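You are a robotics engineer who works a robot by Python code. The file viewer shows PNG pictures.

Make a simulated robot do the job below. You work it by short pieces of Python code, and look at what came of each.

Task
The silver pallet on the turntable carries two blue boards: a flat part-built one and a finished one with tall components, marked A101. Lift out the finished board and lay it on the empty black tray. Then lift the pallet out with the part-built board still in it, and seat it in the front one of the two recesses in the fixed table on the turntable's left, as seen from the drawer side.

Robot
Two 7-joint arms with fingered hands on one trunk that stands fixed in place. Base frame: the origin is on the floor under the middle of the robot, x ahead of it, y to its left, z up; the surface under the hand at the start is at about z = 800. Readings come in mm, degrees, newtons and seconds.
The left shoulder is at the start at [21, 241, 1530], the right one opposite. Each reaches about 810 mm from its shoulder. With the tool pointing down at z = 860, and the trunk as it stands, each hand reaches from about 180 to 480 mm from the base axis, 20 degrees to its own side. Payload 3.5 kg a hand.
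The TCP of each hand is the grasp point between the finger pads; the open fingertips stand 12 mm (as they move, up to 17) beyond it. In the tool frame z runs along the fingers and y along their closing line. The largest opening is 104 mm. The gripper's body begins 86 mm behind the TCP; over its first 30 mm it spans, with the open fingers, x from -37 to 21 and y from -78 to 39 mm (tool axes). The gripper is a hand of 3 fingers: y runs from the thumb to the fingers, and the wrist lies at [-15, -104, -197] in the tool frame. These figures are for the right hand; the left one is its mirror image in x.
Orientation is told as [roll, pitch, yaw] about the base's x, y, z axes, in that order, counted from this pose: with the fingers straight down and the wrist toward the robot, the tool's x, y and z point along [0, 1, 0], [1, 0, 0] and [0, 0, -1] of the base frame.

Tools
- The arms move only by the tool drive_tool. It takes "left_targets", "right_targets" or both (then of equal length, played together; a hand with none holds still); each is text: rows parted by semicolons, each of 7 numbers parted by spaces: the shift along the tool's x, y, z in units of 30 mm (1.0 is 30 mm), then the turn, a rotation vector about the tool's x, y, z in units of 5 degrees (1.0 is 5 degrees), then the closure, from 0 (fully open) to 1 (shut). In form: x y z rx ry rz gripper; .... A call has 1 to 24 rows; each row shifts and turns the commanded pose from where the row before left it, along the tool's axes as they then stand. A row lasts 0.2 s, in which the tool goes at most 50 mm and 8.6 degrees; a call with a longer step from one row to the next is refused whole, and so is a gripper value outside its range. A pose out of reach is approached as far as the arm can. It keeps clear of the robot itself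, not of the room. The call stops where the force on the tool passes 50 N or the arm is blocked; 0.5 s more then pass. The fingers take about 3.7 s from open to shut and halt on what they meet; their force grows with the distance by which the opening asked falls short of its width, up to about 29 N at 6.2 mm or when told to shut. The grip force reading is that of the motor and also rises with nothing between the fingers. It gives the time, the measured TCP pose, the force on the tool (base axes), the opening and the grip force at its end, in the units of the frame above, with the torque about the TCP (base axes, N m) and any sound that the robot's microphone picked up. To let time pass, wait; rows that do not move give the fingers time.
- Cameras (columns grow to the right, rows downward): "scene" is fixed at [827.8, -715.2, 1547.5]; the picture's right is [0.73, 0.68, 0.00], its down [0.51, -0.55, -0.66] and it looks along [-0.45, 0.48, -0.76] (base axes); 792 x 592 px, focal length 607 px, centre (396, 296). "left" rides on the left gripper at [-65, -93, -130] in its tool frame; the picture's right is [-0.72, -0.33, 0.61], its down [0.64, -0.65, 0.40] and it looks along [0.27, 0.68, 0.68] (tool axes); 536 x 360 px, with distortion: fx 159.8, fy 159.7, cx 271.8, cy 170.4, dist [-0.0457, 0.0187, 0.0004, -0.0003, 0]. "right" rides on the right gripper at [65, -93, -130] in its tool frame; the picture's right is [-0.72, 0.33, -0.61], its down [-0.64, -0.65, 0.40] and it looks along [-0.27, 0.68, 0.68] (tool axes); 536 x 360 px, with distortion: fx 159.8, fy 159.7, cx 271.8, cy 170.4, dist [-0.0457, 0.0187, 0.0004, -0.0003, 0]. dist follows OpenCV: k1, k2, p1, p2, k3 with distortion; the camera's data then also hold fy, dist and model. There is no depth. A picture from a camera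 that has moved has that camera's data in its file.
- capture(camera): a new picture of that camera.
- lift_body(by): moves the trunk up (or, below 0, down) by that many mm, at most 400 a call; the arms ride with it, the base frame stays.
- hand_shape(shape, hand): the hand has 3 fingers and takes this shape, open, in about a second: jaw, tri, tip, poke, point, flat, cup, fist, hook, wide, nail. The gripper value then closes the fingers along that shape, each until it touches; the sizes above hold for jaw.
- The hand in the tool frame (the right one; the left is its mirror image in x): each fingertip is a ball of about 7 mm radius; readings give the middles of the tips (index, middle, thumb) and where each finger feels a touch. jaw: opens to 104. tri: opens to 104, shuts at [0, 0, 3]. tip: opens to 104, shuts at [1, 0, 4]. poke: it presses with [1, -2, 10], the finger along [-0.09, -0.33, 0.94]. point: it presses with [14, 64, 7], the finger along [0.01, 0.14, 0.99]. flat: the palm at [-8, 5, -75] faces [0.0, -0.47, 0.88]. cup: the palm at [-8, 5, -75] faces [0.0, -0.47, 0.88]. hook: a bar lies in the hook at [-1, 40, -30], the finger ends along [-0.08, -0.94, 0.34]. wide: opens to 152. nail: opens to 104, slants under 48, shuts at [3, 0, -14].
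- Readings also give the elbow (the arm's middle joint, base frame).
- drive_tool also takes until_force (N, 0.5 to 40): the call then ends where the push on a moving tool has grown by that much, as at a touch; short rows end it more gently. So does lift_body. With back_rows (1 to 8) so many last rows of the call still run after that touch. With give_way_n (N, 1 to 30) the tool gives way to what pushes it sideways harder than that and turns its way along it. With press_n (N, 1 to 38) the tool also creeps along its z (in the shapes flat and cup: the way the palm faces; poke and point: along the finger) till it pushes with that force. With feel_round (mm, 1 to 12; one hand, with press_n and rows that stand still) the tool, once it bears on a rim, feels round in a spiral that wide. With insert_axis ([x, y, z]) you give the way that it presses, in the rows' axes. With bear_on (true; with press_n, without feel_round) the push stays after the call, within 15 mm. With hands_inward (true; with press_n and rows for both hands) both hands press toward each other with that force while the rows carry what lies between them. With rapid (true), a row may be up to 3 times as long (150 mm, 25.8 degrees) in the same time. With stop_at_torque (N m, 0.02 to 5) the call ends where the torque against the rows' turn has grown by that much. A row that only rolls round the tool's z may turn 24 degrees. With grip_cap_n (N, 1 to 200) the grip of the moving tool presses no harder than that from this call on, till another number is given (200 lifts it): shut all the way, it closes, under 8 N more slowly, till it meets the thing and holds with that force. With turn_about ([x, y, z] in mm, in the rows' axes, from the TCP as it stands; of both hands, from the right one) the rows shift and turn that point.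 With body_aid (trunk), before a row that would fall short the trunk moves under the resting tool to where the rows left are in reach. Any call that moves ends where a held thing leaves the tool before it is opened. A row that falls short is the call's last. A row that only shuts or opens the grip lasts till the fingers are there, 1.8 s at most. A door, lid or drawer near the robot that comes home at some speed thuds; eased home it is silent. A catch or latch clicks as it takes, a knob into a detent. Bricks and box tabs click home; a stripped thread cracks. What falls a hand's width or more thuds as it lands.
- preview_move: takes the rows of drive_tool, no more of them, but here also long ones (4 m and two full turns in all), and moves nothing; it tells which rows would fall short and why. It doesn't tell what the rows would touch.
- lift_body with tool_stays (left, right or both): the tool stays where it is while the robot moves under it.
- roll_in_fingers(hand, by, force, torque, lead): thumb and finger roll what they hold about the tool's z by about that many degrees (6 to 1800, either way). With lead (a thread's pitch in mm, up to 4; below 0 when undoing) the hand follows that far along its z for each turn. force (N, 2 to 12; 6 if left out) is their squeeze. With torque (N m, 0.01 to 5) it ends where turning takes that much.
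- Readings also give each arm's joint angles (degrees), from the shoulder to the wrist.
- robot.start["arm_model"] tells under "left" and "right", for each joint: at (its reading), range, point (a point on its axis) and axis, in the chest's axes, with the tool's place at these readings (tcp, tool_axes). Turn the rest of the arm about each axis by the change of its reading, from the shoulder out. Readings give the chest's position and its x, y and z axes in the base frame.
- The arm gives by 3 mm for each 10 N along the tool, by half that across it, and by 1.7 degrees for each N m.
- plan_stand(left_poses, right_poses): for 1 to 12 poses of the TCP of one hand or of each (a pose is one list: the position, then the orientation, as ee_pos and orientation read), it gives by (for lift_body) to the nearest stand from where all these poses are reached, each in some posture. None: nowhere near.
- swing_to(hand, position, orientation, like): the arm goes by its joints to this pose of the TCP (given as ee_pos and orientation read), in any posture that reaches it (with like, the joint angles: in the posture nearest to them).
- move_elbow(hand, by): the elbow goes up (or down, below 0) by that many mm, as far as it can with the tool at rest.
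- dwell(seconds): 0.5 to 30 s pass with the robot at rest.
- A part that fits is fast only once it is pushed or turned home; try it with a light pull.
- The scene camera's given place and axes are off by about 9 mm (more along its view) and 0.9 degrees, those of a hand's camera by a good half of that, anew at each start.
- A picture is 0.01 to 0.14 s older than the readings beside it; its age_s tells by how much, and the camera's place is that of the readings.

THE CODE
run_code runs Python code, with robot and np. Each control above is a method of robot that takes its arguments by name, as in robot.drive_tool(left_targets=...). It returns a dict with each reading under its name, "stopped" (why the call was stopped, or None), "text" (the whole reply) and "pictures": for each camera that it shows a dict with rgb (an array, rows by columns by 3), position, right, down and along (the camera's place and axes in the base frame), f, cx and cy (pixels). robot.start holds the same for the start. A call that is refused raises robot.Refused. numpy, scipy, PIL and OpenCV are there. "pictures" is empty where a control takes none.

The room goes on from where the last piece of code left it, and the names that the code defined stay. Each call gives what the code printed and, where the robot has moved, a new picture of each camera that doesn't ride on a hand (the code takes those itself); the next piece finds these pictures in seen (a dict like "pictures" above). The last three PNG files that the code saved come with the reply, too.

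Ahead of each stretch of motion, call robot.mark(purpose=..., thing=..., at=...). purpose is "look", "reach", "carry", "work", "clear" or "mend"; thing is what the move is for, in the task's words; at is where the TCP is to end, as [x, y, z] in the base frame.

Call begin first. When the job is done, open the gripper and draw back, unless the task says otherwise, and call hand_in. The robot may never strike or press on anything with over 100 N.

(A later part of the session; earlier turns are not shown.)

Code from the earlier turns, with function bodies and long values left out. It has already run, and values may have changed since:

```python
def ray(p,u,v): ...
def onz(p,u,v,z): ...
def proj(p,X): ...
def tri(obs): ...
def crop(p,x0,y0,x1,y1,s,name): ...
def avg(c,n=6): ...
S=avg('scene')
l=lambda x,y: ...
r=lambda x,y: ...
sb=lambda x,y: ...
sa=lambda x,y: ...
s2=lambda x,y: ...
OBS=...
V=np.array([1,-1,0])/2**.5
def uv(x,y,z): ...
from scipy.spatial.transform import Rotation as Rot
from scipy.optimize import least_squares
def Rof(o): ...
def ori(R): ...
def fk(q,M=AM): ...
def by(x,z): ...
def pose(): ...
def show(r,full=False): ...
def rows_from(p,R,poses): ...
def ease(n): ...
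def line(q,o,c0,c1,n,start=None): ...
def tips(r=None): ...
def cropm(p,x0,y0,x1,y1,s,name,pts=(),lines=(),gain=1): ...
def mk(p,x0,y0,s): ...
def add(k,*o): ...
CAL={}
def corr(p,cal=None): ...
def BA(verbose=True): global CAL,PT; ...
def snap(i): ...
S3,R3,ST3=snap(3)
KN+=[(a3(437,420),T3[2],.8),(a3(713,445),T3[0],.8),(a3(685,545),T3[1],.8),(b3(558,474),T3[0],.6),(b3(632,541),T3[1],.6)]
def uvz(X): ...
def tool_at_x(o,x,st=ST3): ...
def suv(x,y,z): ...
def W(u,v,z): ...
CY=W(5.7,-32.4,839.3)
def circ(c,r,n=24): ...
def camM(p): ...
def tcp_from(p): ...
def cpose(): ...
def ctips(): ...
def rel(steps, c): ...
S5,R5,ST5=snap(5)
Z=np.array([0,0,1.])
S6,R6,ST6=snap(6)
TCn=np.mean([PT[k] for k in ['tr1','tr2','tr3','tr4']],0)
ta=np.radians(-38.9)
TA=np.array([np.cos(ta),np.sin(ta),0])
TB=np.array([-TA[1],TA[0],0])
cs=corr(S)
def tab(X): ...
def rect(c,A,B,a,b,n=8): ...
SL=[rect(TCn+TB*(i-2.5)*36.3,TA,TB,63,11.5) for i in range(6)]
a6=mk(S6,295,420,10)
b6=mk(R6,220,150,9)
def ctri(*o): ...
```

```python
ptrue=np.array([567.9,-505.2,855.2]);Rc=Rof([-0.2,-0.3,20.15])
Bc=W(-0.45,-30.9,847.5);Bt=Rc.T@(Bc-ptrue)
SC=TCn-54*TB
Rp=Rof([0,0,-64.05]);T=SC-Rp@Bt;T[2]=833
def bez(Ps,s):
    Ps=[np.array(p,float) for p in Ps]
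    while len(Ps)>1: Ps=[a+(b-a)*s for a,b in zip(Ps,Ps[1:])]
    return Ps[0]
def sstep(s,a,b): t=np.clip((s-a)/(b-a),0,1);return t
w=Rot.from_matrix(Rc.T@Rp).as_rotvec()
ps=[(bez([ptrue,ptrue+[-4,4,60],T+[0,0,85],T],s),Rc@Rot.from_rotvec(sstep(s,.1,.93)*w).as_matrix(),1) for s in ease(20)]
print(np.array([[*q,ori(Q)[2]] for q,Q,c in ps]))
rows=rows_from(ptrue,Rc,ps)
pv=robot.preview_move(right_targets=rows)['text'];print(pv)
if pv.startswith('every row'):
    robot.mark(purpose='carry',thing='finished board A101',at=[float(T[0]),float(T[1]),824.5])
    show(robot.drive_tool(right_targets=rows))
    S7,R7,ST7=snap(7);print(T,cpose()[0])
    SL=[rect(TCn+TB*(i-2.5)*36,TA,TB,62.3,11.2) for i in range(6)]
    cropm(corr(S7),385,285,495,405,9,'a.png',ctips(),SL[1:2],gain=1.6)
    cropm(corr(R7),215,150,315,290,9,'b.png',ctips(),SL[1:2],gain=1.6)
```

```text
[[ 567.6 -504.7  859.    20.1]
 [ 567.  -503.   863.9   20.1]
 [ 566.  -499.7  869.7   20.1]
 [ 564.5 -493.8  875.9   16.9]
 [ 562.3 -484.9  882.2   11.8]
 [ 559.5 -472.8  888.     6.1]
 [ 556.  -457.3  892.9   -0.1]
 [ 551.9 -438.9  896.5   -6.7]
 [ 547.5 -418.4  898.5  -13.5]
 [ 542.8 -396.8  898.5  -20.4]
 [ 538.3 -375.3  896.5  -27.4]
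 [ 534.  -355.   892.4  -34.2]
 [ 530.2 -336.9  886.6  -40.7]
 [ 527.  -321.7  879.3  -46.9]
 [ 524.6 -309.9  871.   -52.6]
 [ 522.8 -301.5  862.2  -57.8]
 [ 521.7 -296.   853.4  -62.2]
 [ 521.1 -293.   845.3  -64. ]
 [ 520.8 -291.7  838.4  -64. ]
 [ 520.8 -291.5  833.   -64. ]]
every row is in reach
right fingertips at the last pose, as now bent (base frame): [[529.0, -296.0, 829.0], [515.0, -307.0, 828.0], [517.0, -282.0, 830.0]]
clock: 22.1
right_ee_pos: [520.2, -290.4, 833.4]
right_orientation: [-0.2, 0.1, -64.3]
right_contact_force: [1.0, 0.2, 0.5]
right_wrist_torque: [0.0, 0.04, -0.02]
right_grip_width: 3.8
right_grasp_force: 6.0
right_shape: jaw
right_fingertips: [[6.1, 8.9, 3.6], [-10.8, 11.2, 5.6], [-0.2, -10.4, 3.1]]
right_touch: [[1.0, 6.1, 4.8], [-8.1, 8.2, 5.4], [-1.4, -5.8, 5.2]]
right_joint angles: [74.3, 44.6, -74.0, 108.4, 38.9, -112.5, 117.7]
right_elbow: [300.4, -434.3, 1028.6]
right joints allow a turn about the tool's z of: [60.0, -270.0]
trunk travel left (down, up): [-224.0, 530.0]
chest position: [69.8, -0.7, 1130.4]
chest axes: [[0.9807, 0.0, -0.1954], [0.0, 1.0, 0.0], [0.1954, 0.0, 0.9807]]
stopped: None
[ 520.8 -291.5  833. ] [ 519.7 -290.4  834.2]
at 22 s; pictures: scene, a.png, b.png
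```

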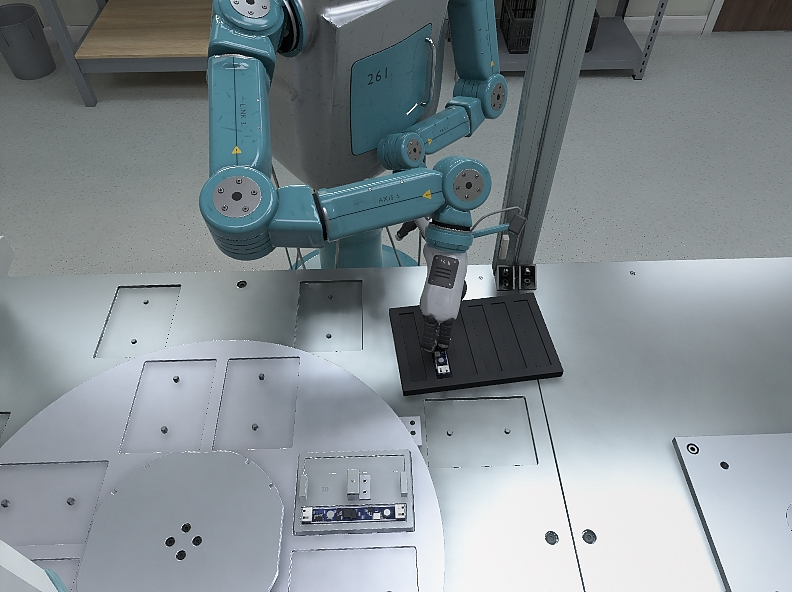

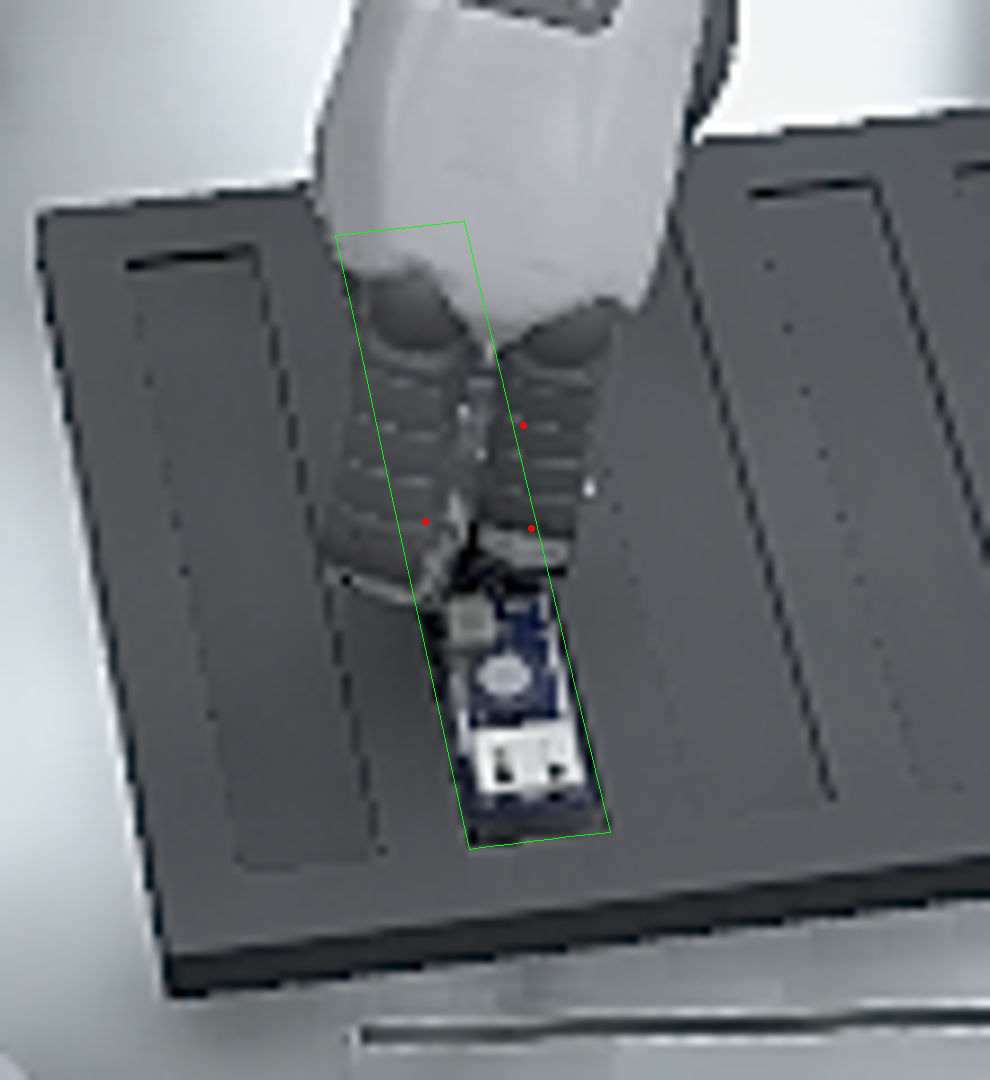

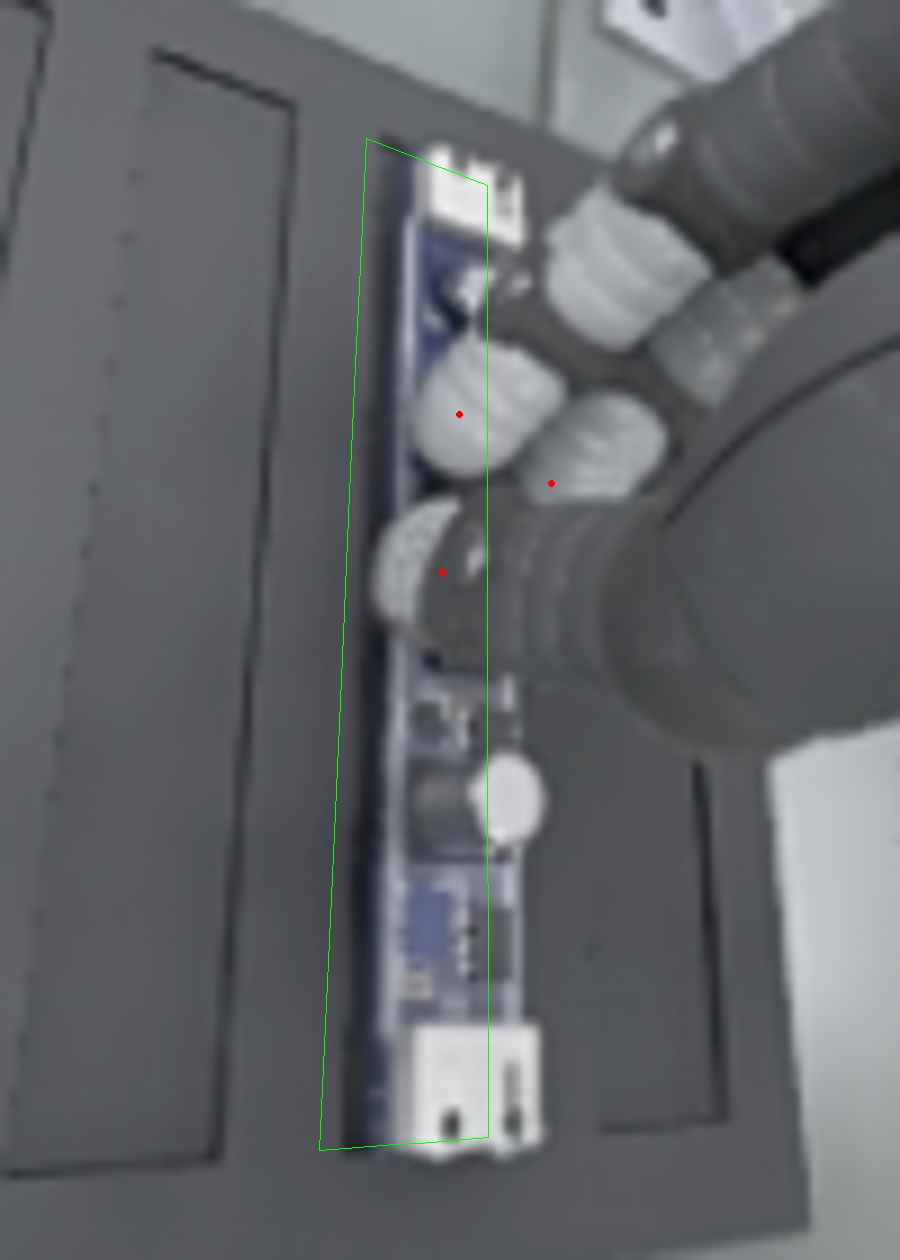

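```python
a7=mk(S7,385,285,9);b7=mk(R7,215,150,9)
def TW(a,b): return TCn+a*TA+b*TB
def refine(known):
    p=known[0][0][0]
    def res(e):
        cal=dict(CAL);cal[p['id']]=e;q=corr(p,cal)
        return np.r_[np.concatenate([(proj(q,X)[0]-o[1:])/.5 for o,X in known]),e/[1,1,1,.1,.1,.1]]
    s=least_squares(res,np.zeros(6));CAL[p['id']]=s.x;print('refine',s.x.round(2).tolist(),(s.fun[:-6]*.5).round(1).tolist())
refine([(b7(152,46),TW(62.3,-6.5)),(b7(298,103),TW(62.3,-29)),(b7(222,1164),TW(-62.3,-29)),(b7(729,1123),TW(-62.3,-101.2)),(b7(655,4),PT['h1'])])
for n,o in dict(cL=(a7(528,757),b7(473,190)),cap2=(a7(505,676),b7(474,286)),d4=(a7(502,775),b7(503,183))).items():
    X,e=ctri(*o);print(n,tab(X),e)
for z in (825,826,827): print(tab(onz(corr(R7),*b7(476,1087)[1:],z)))
```

```text
refine [-1.75, 0.29, 0.83, -0.0, -0.03, 0.03] [-0.0, 0.3, -0.0, 0.3, -0.3, -0.2, -0.2, -0.1, 0.3, -0.0]
cL [ 52.9 -54.  821.9] [array([0.4, 0.2]), array([0.4, 0.3])]
cap2 [ 37.6 -54.5 822. ] [array([0.6, 0.3]), array([0.6, 0.5])]
d4 [ 55.7 -58.9 822.4] [array([0.3, 0.1]), array([0.2, 0.2])]
[-56.3 -52.  825. ]
[-56.2 -51.2 826. ]
[-56.1 -50.4 827. ]
at 22 s; pictures: none, as the robot has not moved
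```

```python
d=1.5*TA-0.4*TB
steps=[d*.6-Z*.5,d*.4-Z*1]+[-Z*1.0]*10
show(robot.drive_tool(right_targets=rel(steps,1),until_force=2))
S8,R8,ST8=snap(8);print(cpose()[0])
cropm(corr(S8),385,285,495,405,9,'a.png',ctips(),SL[1:2],gain=1.6)
cropm(corr(R8),215,150,315,290,9,'b.png',ctips(),gain=1.6)
```

```text
clock: 24.6
right_ee_pos: [521.1, -291.7, 826.2]
right_orientation: [-0.2, 0.1, -64.2]
right_contact_force: [-0.9, 0.4, 1.1]
right_wrist_torque: [0.01, -0.02, 0.02]
right_grip_width: 6.1
right_grasp_force: 4.7
right_shape: jaw
right_fingertips: [[6.1, 8.9, 3.6], [-12.0, 10.7, 4.3], [-0.2, -10.4, 3.1]]
right_touch: [[1.3, 6.0, 4.3], [-8.5, 8.7, 6.5], [-2.3, -6.6, 6.5]]
right_joint angles: [73.5, 44.5, -74.2, 107.8, 38.1, -111.6, 117.6]
right_elbow: [300.6, -432.8, 1025.2]
right joints allow a turn about the tool's z of: [60.0, -270.0]
trunk travel left (down, up): [-225.0, 529.0]
chest position: [69.9, -0.7, 1130.3]
chest axes: [[0.9807, 0.0, -0.1956], [0.0, 1.0, 0.0], [0.1956, 0.0, 0.9807]]
stopped in row 10 (right hand): the force on the tool changed by as much as was asked; the commanded pose now lies on the row's line, as far along as the tool got
stopped: stopped in row 10 (right hand): the force on the tool changed by as much as was asked; the commanded pose now lies on the row's line, as far along as the tool got
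[ 521.5 -291.1  826. ]
at 25 s; pictures: scene, a.png, b.png
```

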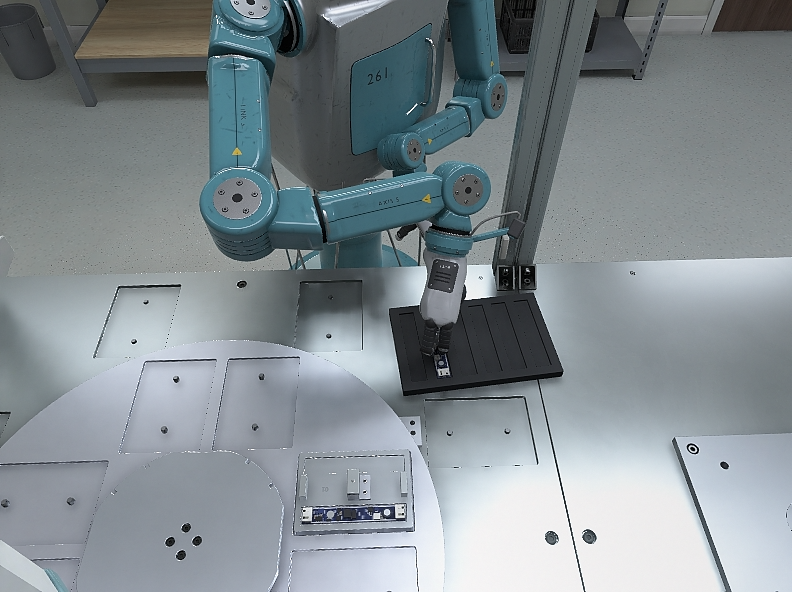

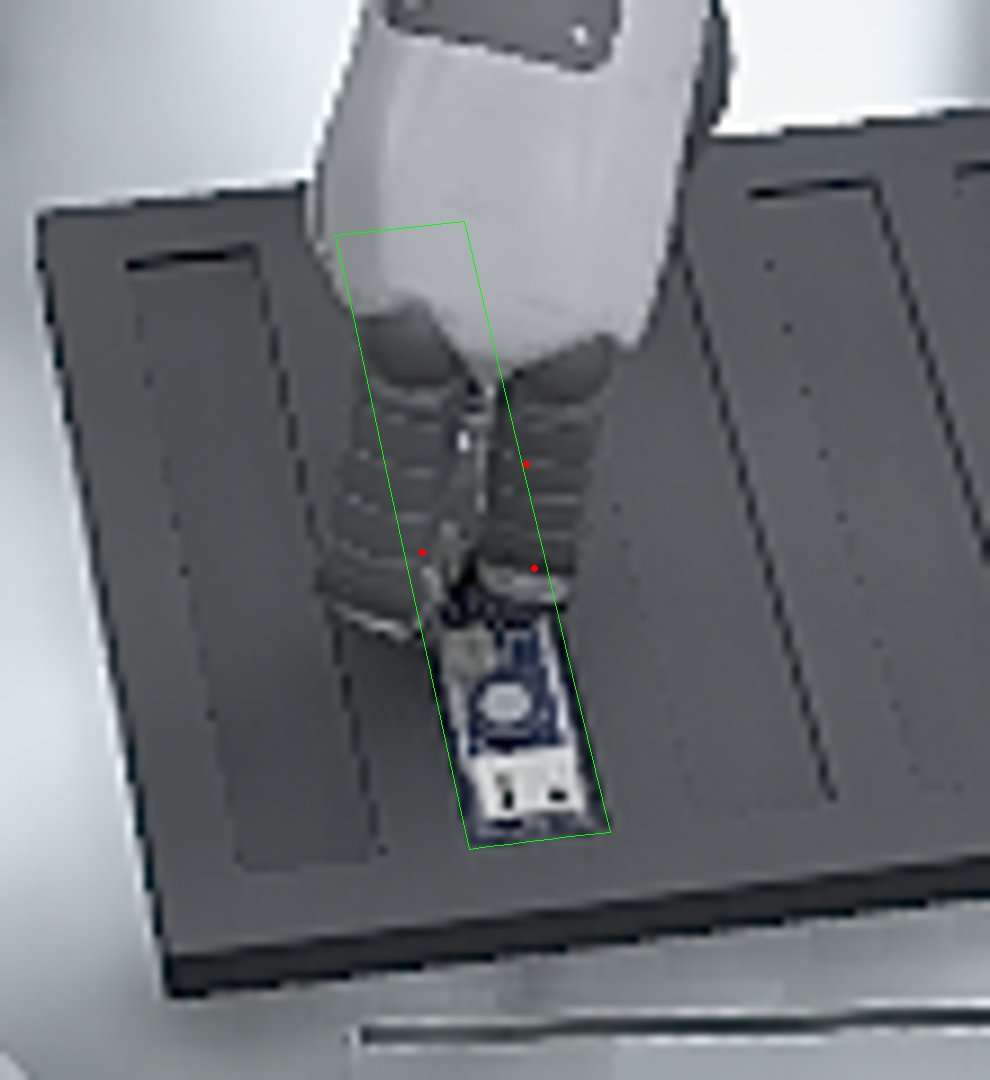

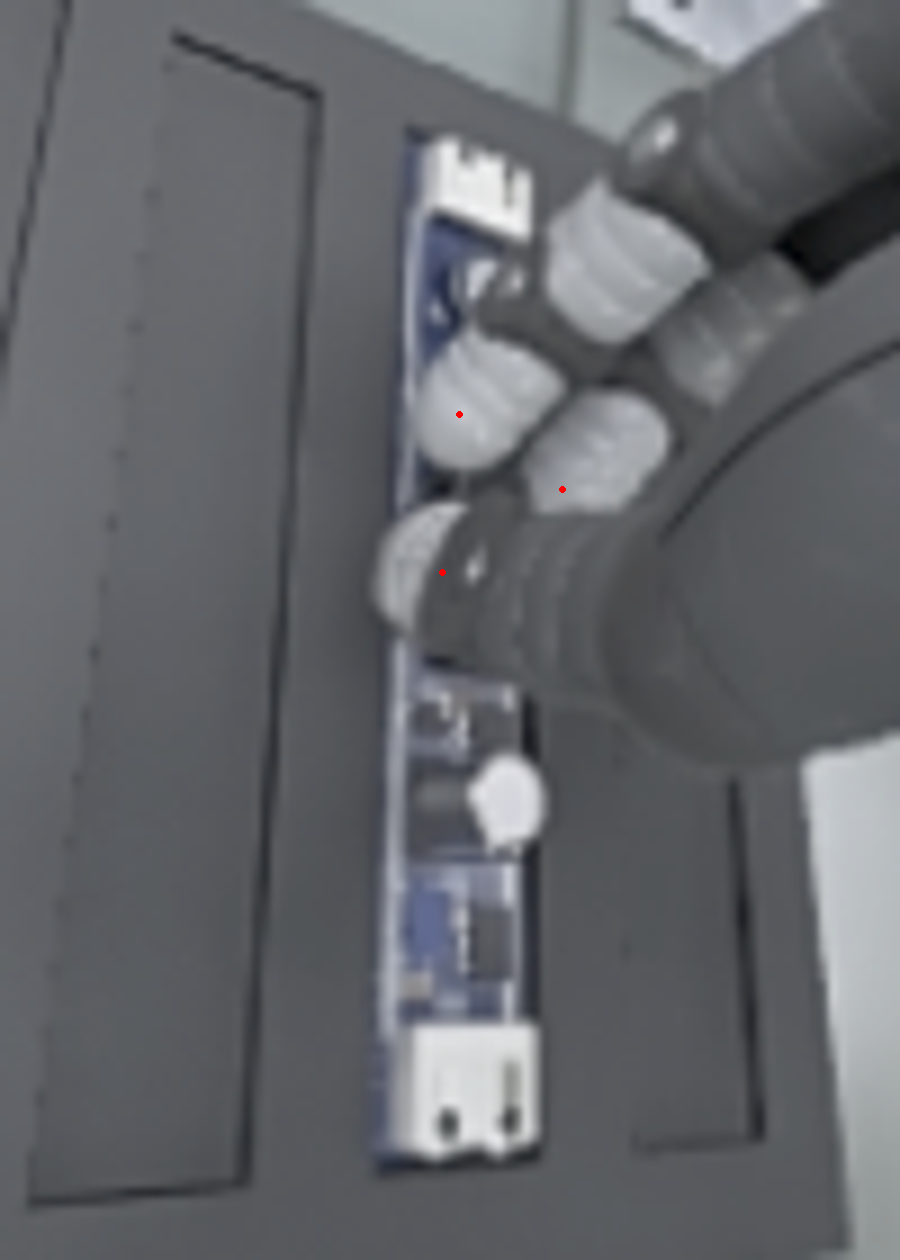

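```python
p8=np.array([521.3,-291.4,825.7]);R8c=Rof([-0.2,0.1,-64.2])
robot.mark(purpose='clear',thing='finished board A101',at=[521.3,-291.4,850])
ps=[(p8,R8c,.84),(p8+Z*2,R8c,.84),(p8+Z*8,R8c,.84),(p8+Z*16,R8c,.84),(p8+Z*24,R8c,.84)]
show(robot.drive_tool(right_targets=rows_from(p8,R8c,ps)))
S9,R9,ST9=snap(9);print(cpose()[0])
cropm(corr(S9),385,285,495,405,9,'a.png',ctips(),SL[1:2],gain=1.6)
cropm(corr(R9),205,150,305,290,9,'b.png',ctips(),gain=1.6)
cropm(corr(S9),285,440,425,545,10,'c.png')
```

```text
clock: 26.9
right_ee_pos: [521.4, -292.7, 849.8]
right_orientation: [-0.2, 0.1, -64.2]
right_contact_force: [-0.7, -0.9, 0.1]
right_wrist_torque: [0.04, -0.01, 0.01]
right_grip_width: 16.7
right_grasp_force: 0.1
right_shape: jaw
right_fingertips: [[4.9, 15.8, 3.3], [-10.9, 14.9, 4.3], [-0.4, -16.5, 3.2]]
right_joint angles: [78.1, 45.4, -76.2, 109.2, 42.1, -112.7, 118.5]
right_elbow: [305.4, -438.2, 1041.7]
right joints allow a turn about the tool's z of: [60.0, -270.0]
trunk travel left (down, up): [-225.0, 529.0]
chest position: [70.3, 0.5, 1130.9]
chest axes: [[0.9808, 0.0, -0.1948], [0.0, 1.0, 0.0], [0.1948, 0.0, 0.9808]]
stopped: None
[ 521.5 -292.4  849.1]
at 27 s; pictures: scene, a.png, b.png, c.png
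```

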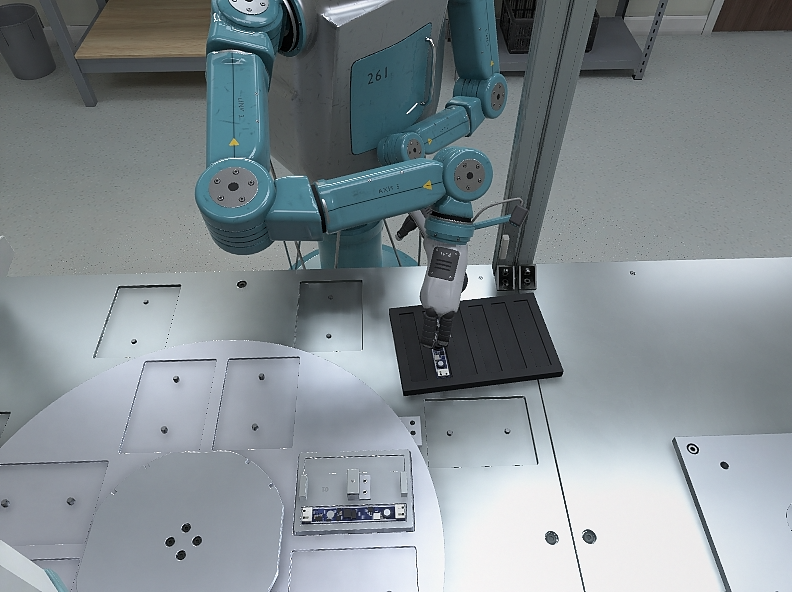

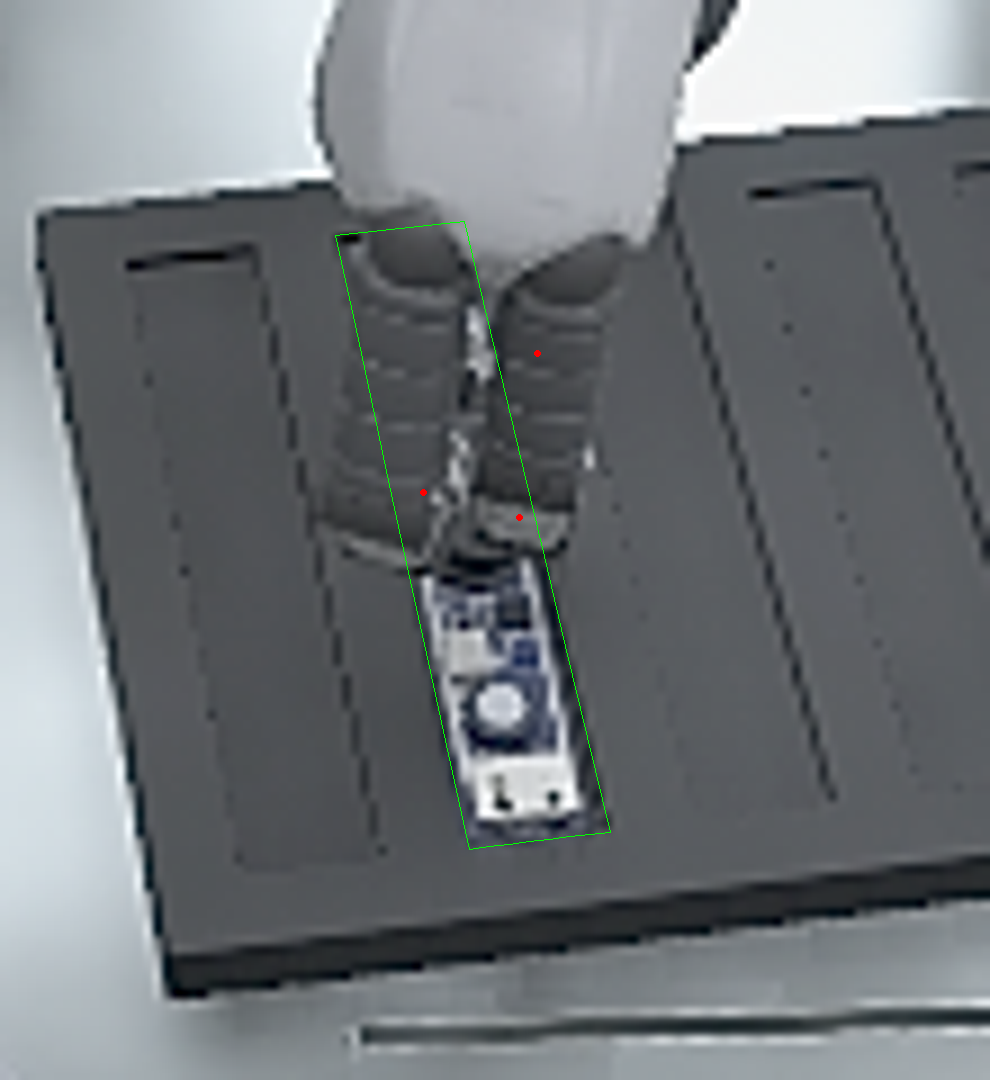

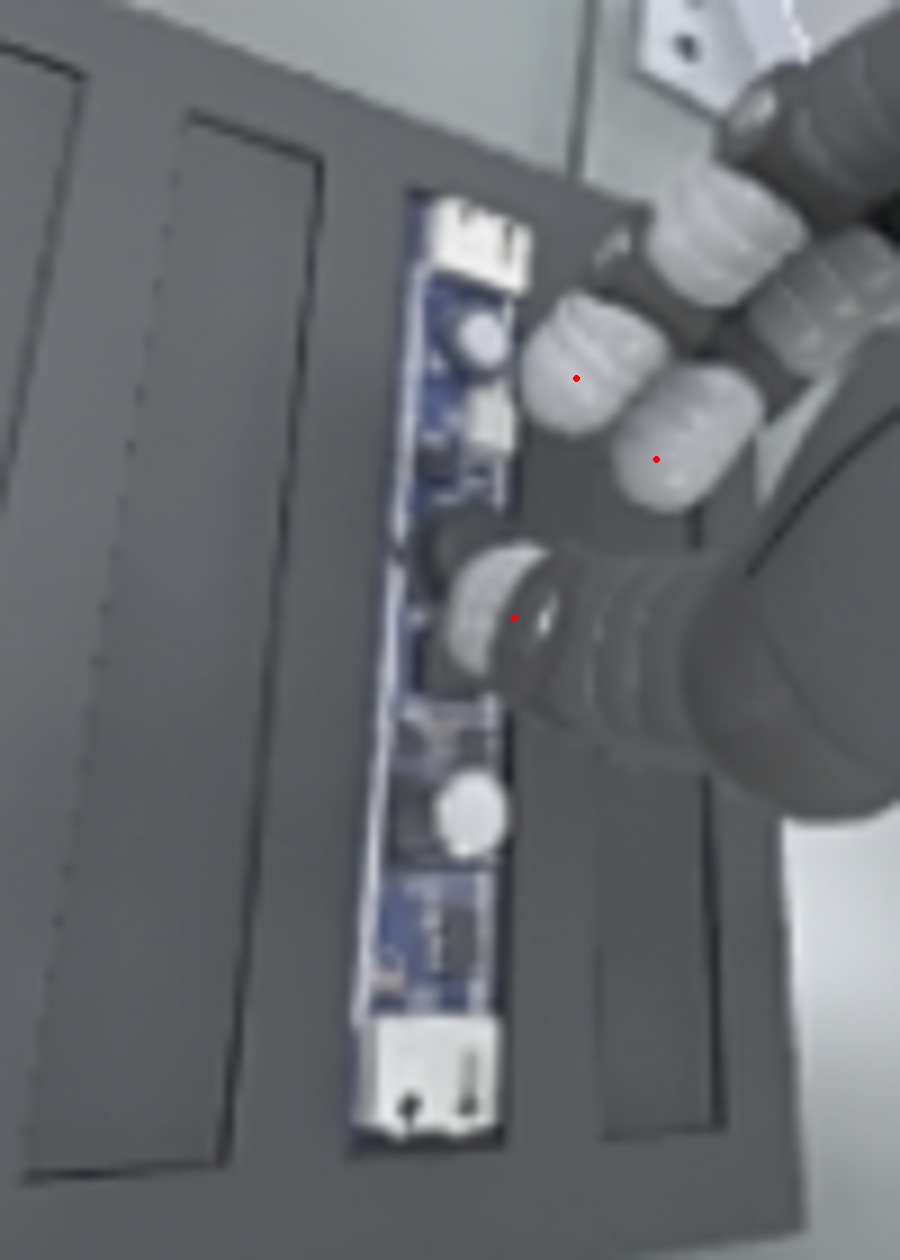

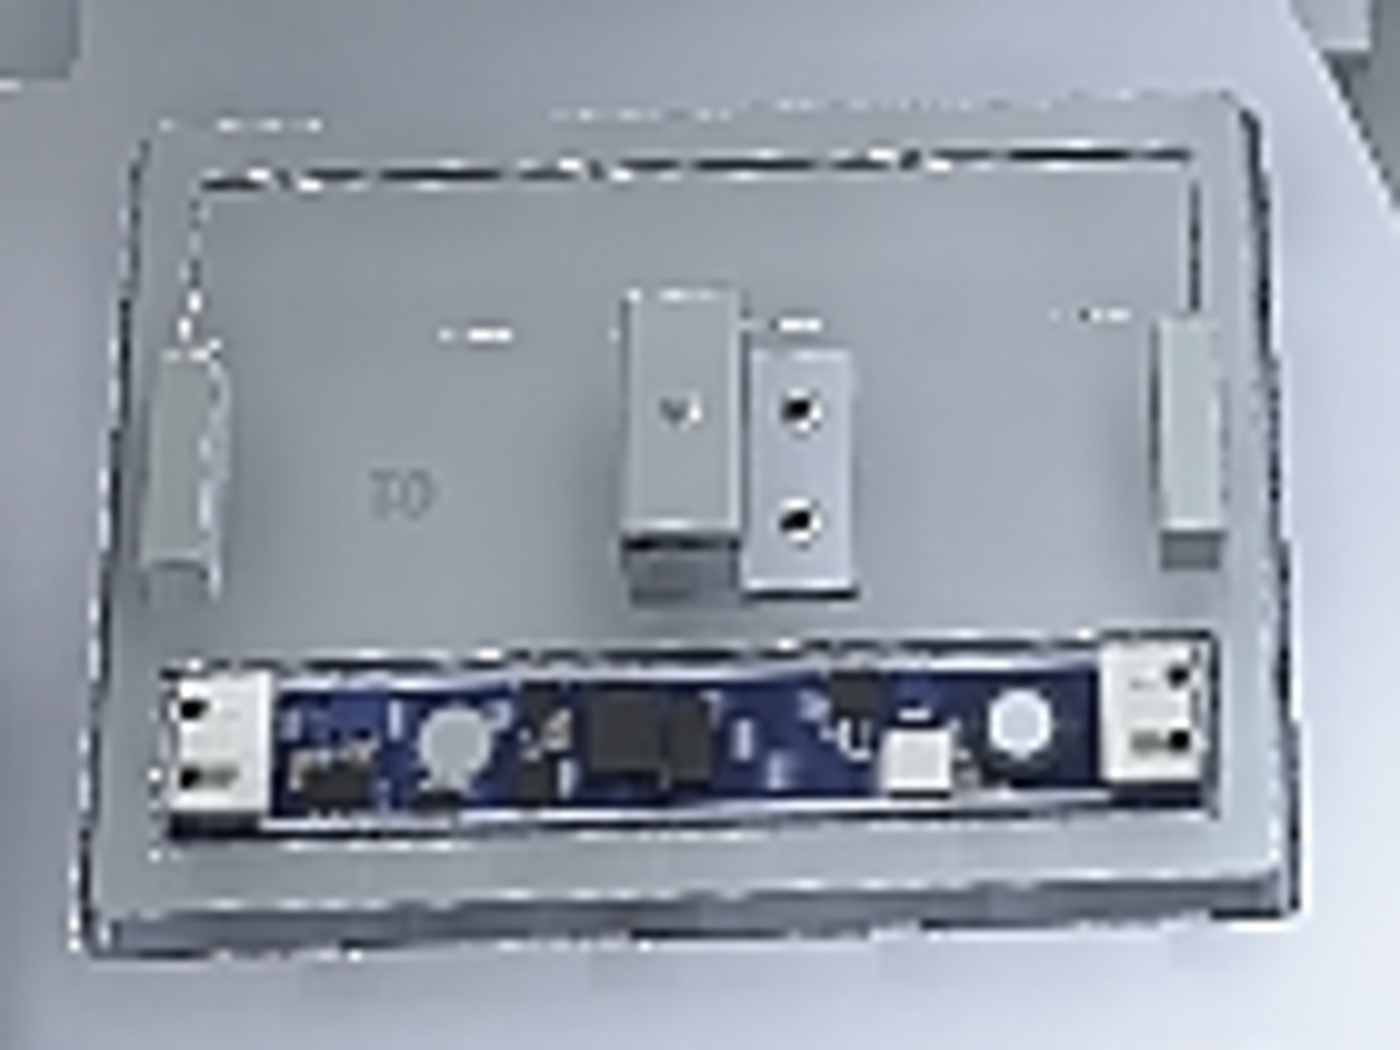

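```python
p9=np.array([521.4,-292.0,849.6]);R9c=Rof([-0.1,0.05,-64.2])
H=W(1.8,0,848.5);Rh=Rof([0,0,-45])
w=Rot.from_matrix(R9c.T@Rh).as_rotvec()
ps=[(bez([p9,p9+[8,-25,45],H+[0,0,80],H],s),R9c@Rot.from_rotvec(sstep(s,0,.8)*w).as_matrix(),.54) for s in ease(15)]
rows=rows_from(p9,R9c,ps)
print(np.array([uvz(q) for q,Q,c in ps]))
pv=robot.preview_move(right_targets=rows)['text'];print(pv)
if pv.startswith('every row'):
    robot.mark(purpose='reach',thing='silver pallet',at=[float(x) for x in H])
    show(robot.drive_tool(right_targets=rows,grip_cap_n=200))
    S10,R10,ST10=snap(10);print(H,cpose()[0],[uvz(t) for t in ctips()])
    cropm(corr(S10),285,430,425,545,9,'a.png',ctips())
    cropm(corr(R10),195,140,335,280,8,'b.png',ctips())
    cropm(corr(S10),385,285,555,480,6,'c.png',gain=1.3)
```

```text
[[ 122.3 -217.   853.7]
 [ 119.4 -211.6  859.5]
 [ 114.2 -202.1  866.6]
 [ 106.2 -187.6  874.5]
 [  95.2 -167.6  882.5]
 [  81.6 -143.   889.4]
 [  66.2 -115.3  894.4]
 [  50.3  -86.9  896.6]
 [  35.5  -60.4  895.6]
 [  23.   -37.9  891.1]
 [  13.4  -20.8  883.8]
 [   7.1   -9.4  874.5]
 [   3.6   -3.1  864.6]
 [   2.1   -0.5  855.5]
 [   1.8   -0.   848.5]]
every row is in reach
right fingertips at the last pose, as now bent (base frame): [[605.0, -540.0, 845.0], [593.0, -552.0, 845.0], [578.0, -521.0, 846.0]]
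clock: 30.4
right_ee_pos: [588.6, -533.8, 848.1]
right_orientation: [0.0, 0.1, -45.1]
right_contact_force: [0.9, -0.6, 0.1]
right_wrist_torque: [-0.02, -0.01, 0.01]
right_grip_width: 45.5
right_grasp_force: 0.0
right_shape: jaw
right_fingertips: [[5.6, 31.3, 4.3], [-11.7, 31.3, 4.1], [0.0, -32.0, 3.2]]
right_joint angles: [78.6, 66.1, -73.6, 80.0, 48.1, -66.5, 67.0]
right_elbow: [227.6, -503.9, 1079.3]
right joints allow a turn about the tool's z of: [70.0, -80.0]
trunk travel left (down, up): [-225.0, 529.0]
chest position: [70.3, 0.5, 1130.7]
chest axes: [[0.9808, 0.0, -0.1949], [0.0, 1.0, 0.0], [0.1949, 0.0, 0.9808]]
stopped: None
[ 590.5 -533.4  848.5] [ 589.9 -533.4  847. ] [array([  7. ,  30.8, 842.7]), array([-10.3,  30.8, 843. ]), array([  1.3, -32.5, 843.8])]
at 30 s; pictures: scene, a.png, b.png, c.png
```

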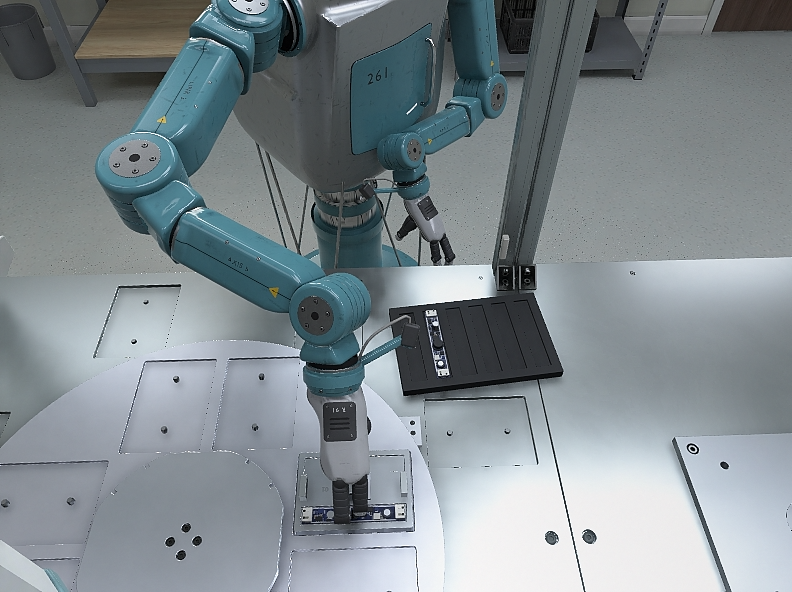

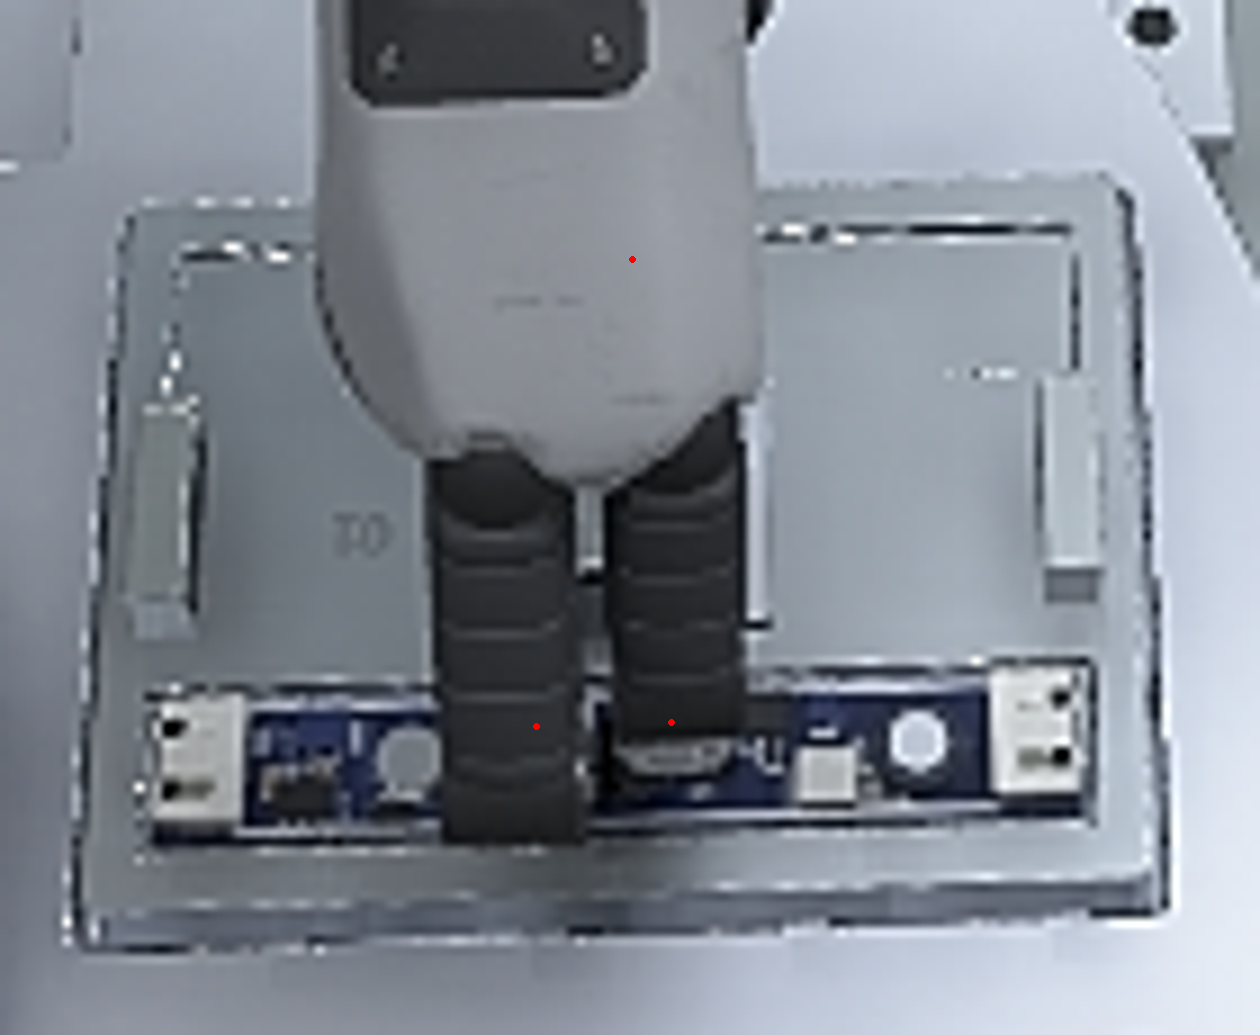

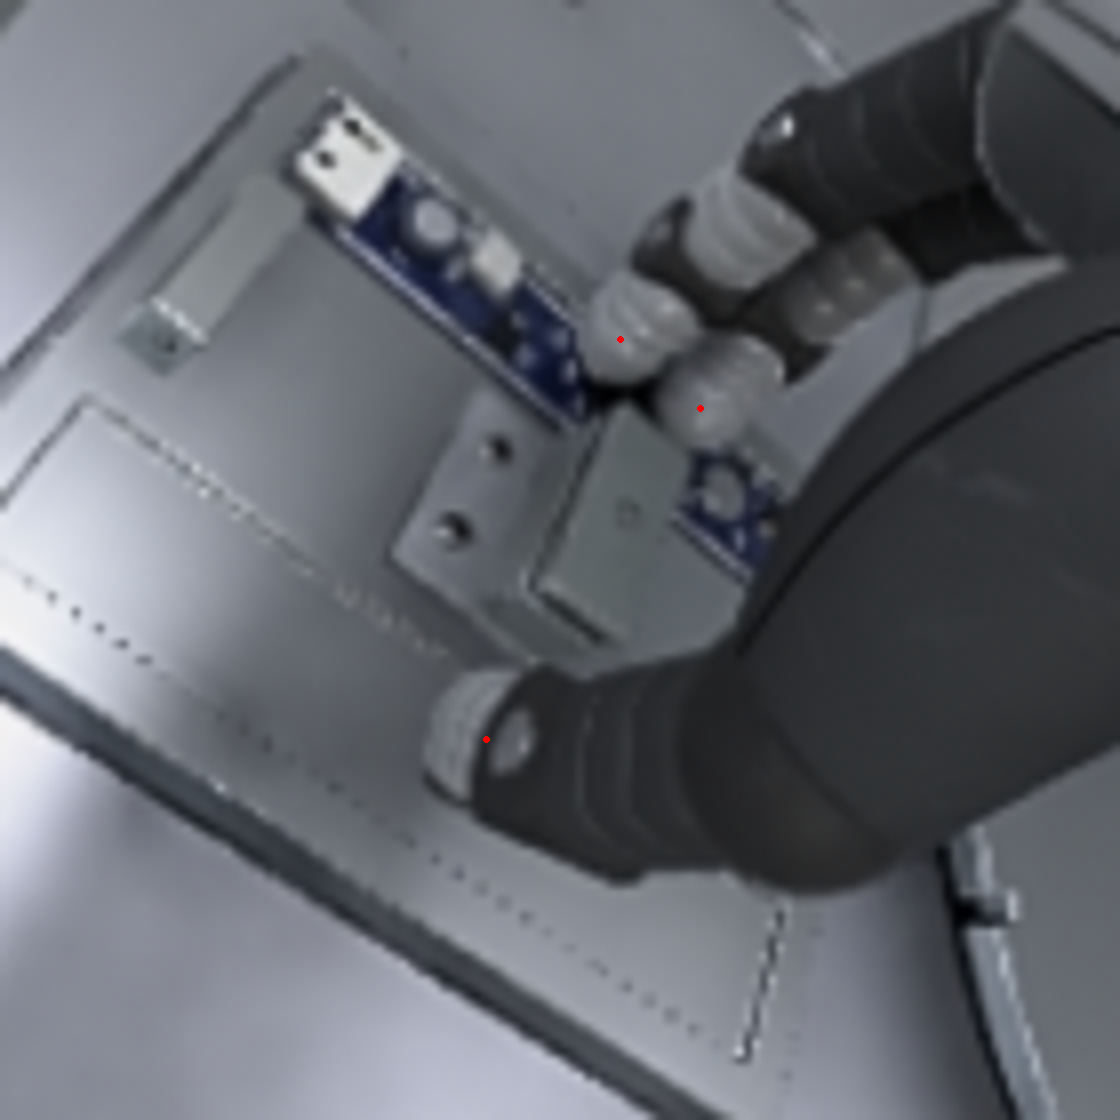

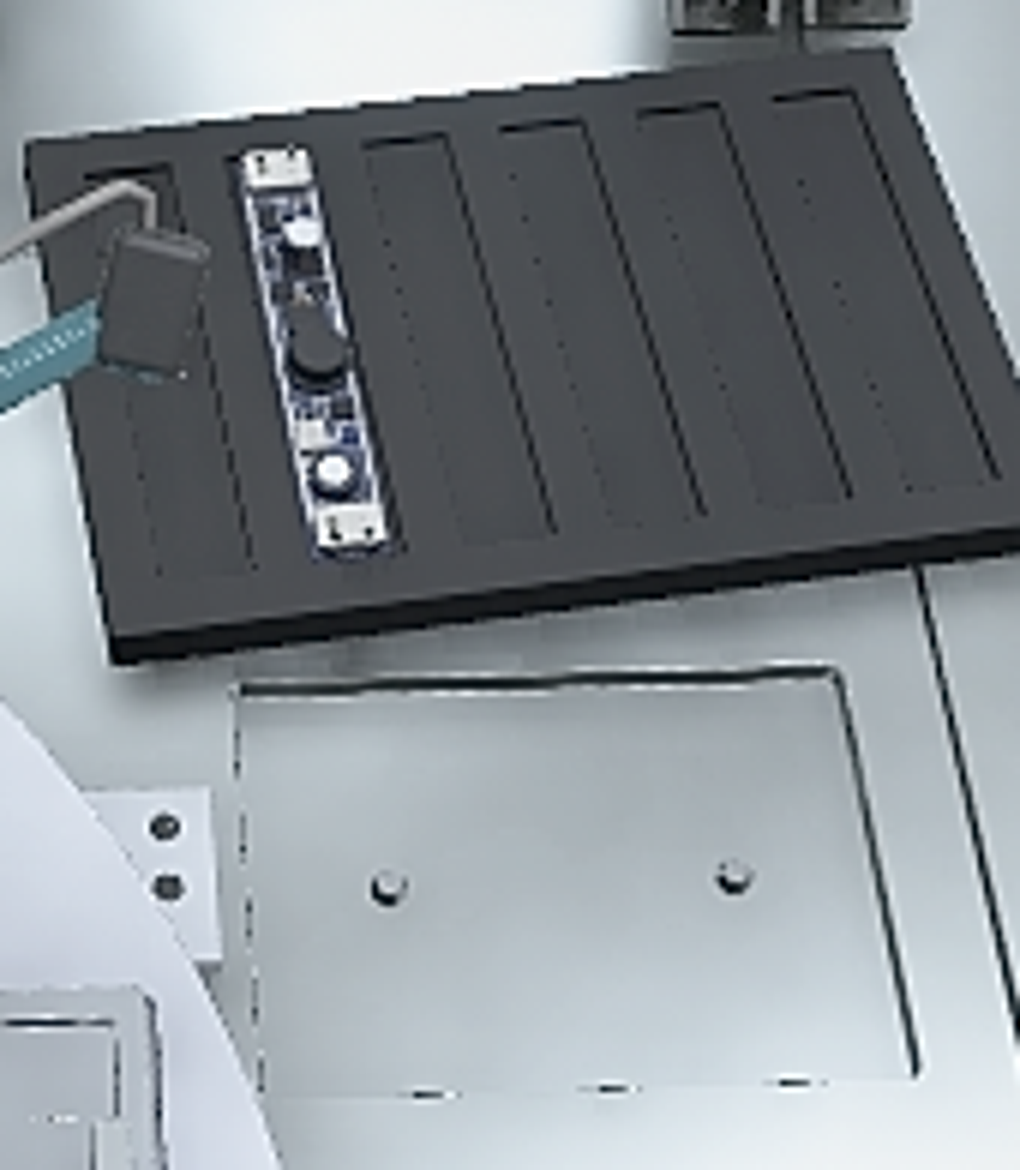

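```python
b10=mk(R10,195,140,8)
OBS['hand']=[sa(682,410),b10(627,511)]
add('sc1',sa(801,410),b10(453,532));add('sc2',sa(800,521),b10(496,449))
add('f1',sa(1178,675),b10(324,158));add('f2',sa(1180,740),b10(352,126));add('conL2',b10(347,157));add('fcap',sa(1020,722),b10(434,221));add('fwh',sa(917,759),b10(497,257));add('pad',b10(722,490))
add('pk1',sa(203,182),b10(742,1061));add('hc2',sa(742,287),b10(537,582));add('hc3',sa(740,527),b10(627,402));add('hc1',sa(625,290),b10(611,638))
add('eb1',sa(1159,320),b10(207,335));add('eb2',sa(1218,318),b10(158,297))
KN+=[(b10(626,339),np.array(cpose()[0])+cpose()[1]@[5.8,31.5,4.2],.8),(b10(702,406),np.array(cpose()[0])+cpose()[1]@[-11,31.5,4.3],.8)]
keep=dict(CAL);BA(False)
for k in ['hand','sc1','sc2','f1','f2','conL2','fcap','fwh','pad','pk1','hc1','hc2','hc3','eb1','eb2','pinA','pinB','rc1','rc2','rc3','tk']:print(k,uvz(PT[k]),[np.round(proj(corr(p),PT[k])[0]-[u,v],1).tolist() for p,u,v in OBS[k]])
def vpose(p):
    cal=dict(CAL);cal['r']=np.zeros(7);return tcp_from(corr(p,cal))
print(uvz(vpose(R10)[0]),vpose(R10)[1],uvz(ST10['right_ee_pos']))
cropm(R10,240,175,295,235,18,'a.png',gain=1.3)
```

```text
cost 40.73424294423211 211
s [-0.83, 10.14, 4.59, -0.4, -0.08, -0.14, 0.04]
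l [-0.31, -2.48, -4.28, -0.24, -0.07, -0.11, -0.01]
r [-1.57, -4.45, -1.18, -0.07, 0.42, -0.61, -0.3]
L0 [-0.01, -0.06, -0.04, -0.02, -0.01, -0.01]
R0 [0.23, 0.05, -0.18, 0.03, 0.04, -0.07]
R10 [0.18, -0.02, -0.2, -0.01, 0.03, 0.01]
R2 [-0.42, -0.19, 0.01, 0.01, 0.01, -0.03]
R3 [-0.07, 0.07, 0.4, -0.04, -0.04, 0.05]
hand [  0.1  -0.  852.7] [[0.0, 0.0], [0.0, 0.0]]
sc1 [ 13.4  -7.6 834.3] [[-0.0, -0.0], [-0.0, -0.0]]
sc2 [ 13.4   6.6 835.1] [[0.1, 0.0], [0.1, 0.1]]
f1 [ 57.5  26.6 834.9] [[-0.1, -0.0], [-0.0, -0.0]]
f2 [ 57.4  34.4 835.2] [[-0.1, -0.0], [-0.1, -0.1]]
conL2 [ 54.6  30.5 834.3] [[0.4, -0.1], [0.3, 0.4], [0.4, -0.0]]
fcap [ 39.   31.4 834.6] [[0.0, 0.0], [0.0, 0.0]]
fwh [ 27.1  35.1 833.7] [[0.3, 0.0], [0.2, 0.2]]
pad [-27.1  30.6 832.2] [[0.1, 0.2], [-0.2, -0.2], [0.4, 0.1]]
pk1 [-61.5 -42.  829.7] [[-0.1, -0.1], [-0.1, -0.1]]
hc1 [ -6.1 -15.6 851. ] [[0.8, 0.3], [0.3, 0.4]]
hc2 [  7.1 -15.8 851.2] [[0.1, 0.0], [0.1, 0.1]]
hc3 [  6.7  14.2 852.6] [[-0.2, -0.1], [-0.2, -0.2]]
eb1 [ 56.4 -13.1 844.4] [[-0.3, -0.0], [-0.2, -0.2]]
eb2 [ 63.5 -13.2 844.4] [[-0.4, -0.0], [-0.2, -0.2]]
pinA [126.  -89.1 794.7] [[-0.2, 0.2], [-0.1, -0.2], [-0.2, -0.1], [0.0, -0.4], [-0.1, -0.1]]
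pinB [204.1 -89.3 794.8] [[-0.1, 0.1], [-0.2, 0.2], [-0.1, -0.3], [0.0, -0.2], [-0.2, 0.3]]
rc1 [ 235.5 -139.   799.2] [[-0.2, 0.1], [0.1, -0.2], [0.1, -0.3]]
rc2 [235.8 -37.9 799.3] [[-0.0, -0.2], [-0.1, -0.1], [-0.3, -0.1], [0.2, 0.4]]
rc3 [  95.6 -139.1  799.3] [[0.2, 0.0], [-0.2, 0.2]]
tk [-80.5 -60.6 820.4] [[-0.4, 0.0], [-0.0, -0.2]]
[  1.2  -0.5 847.3] [ -0.1  -0.  -45. ] [  0.2  -1.1 848.1]
at 30 s; pictures: a.png
```

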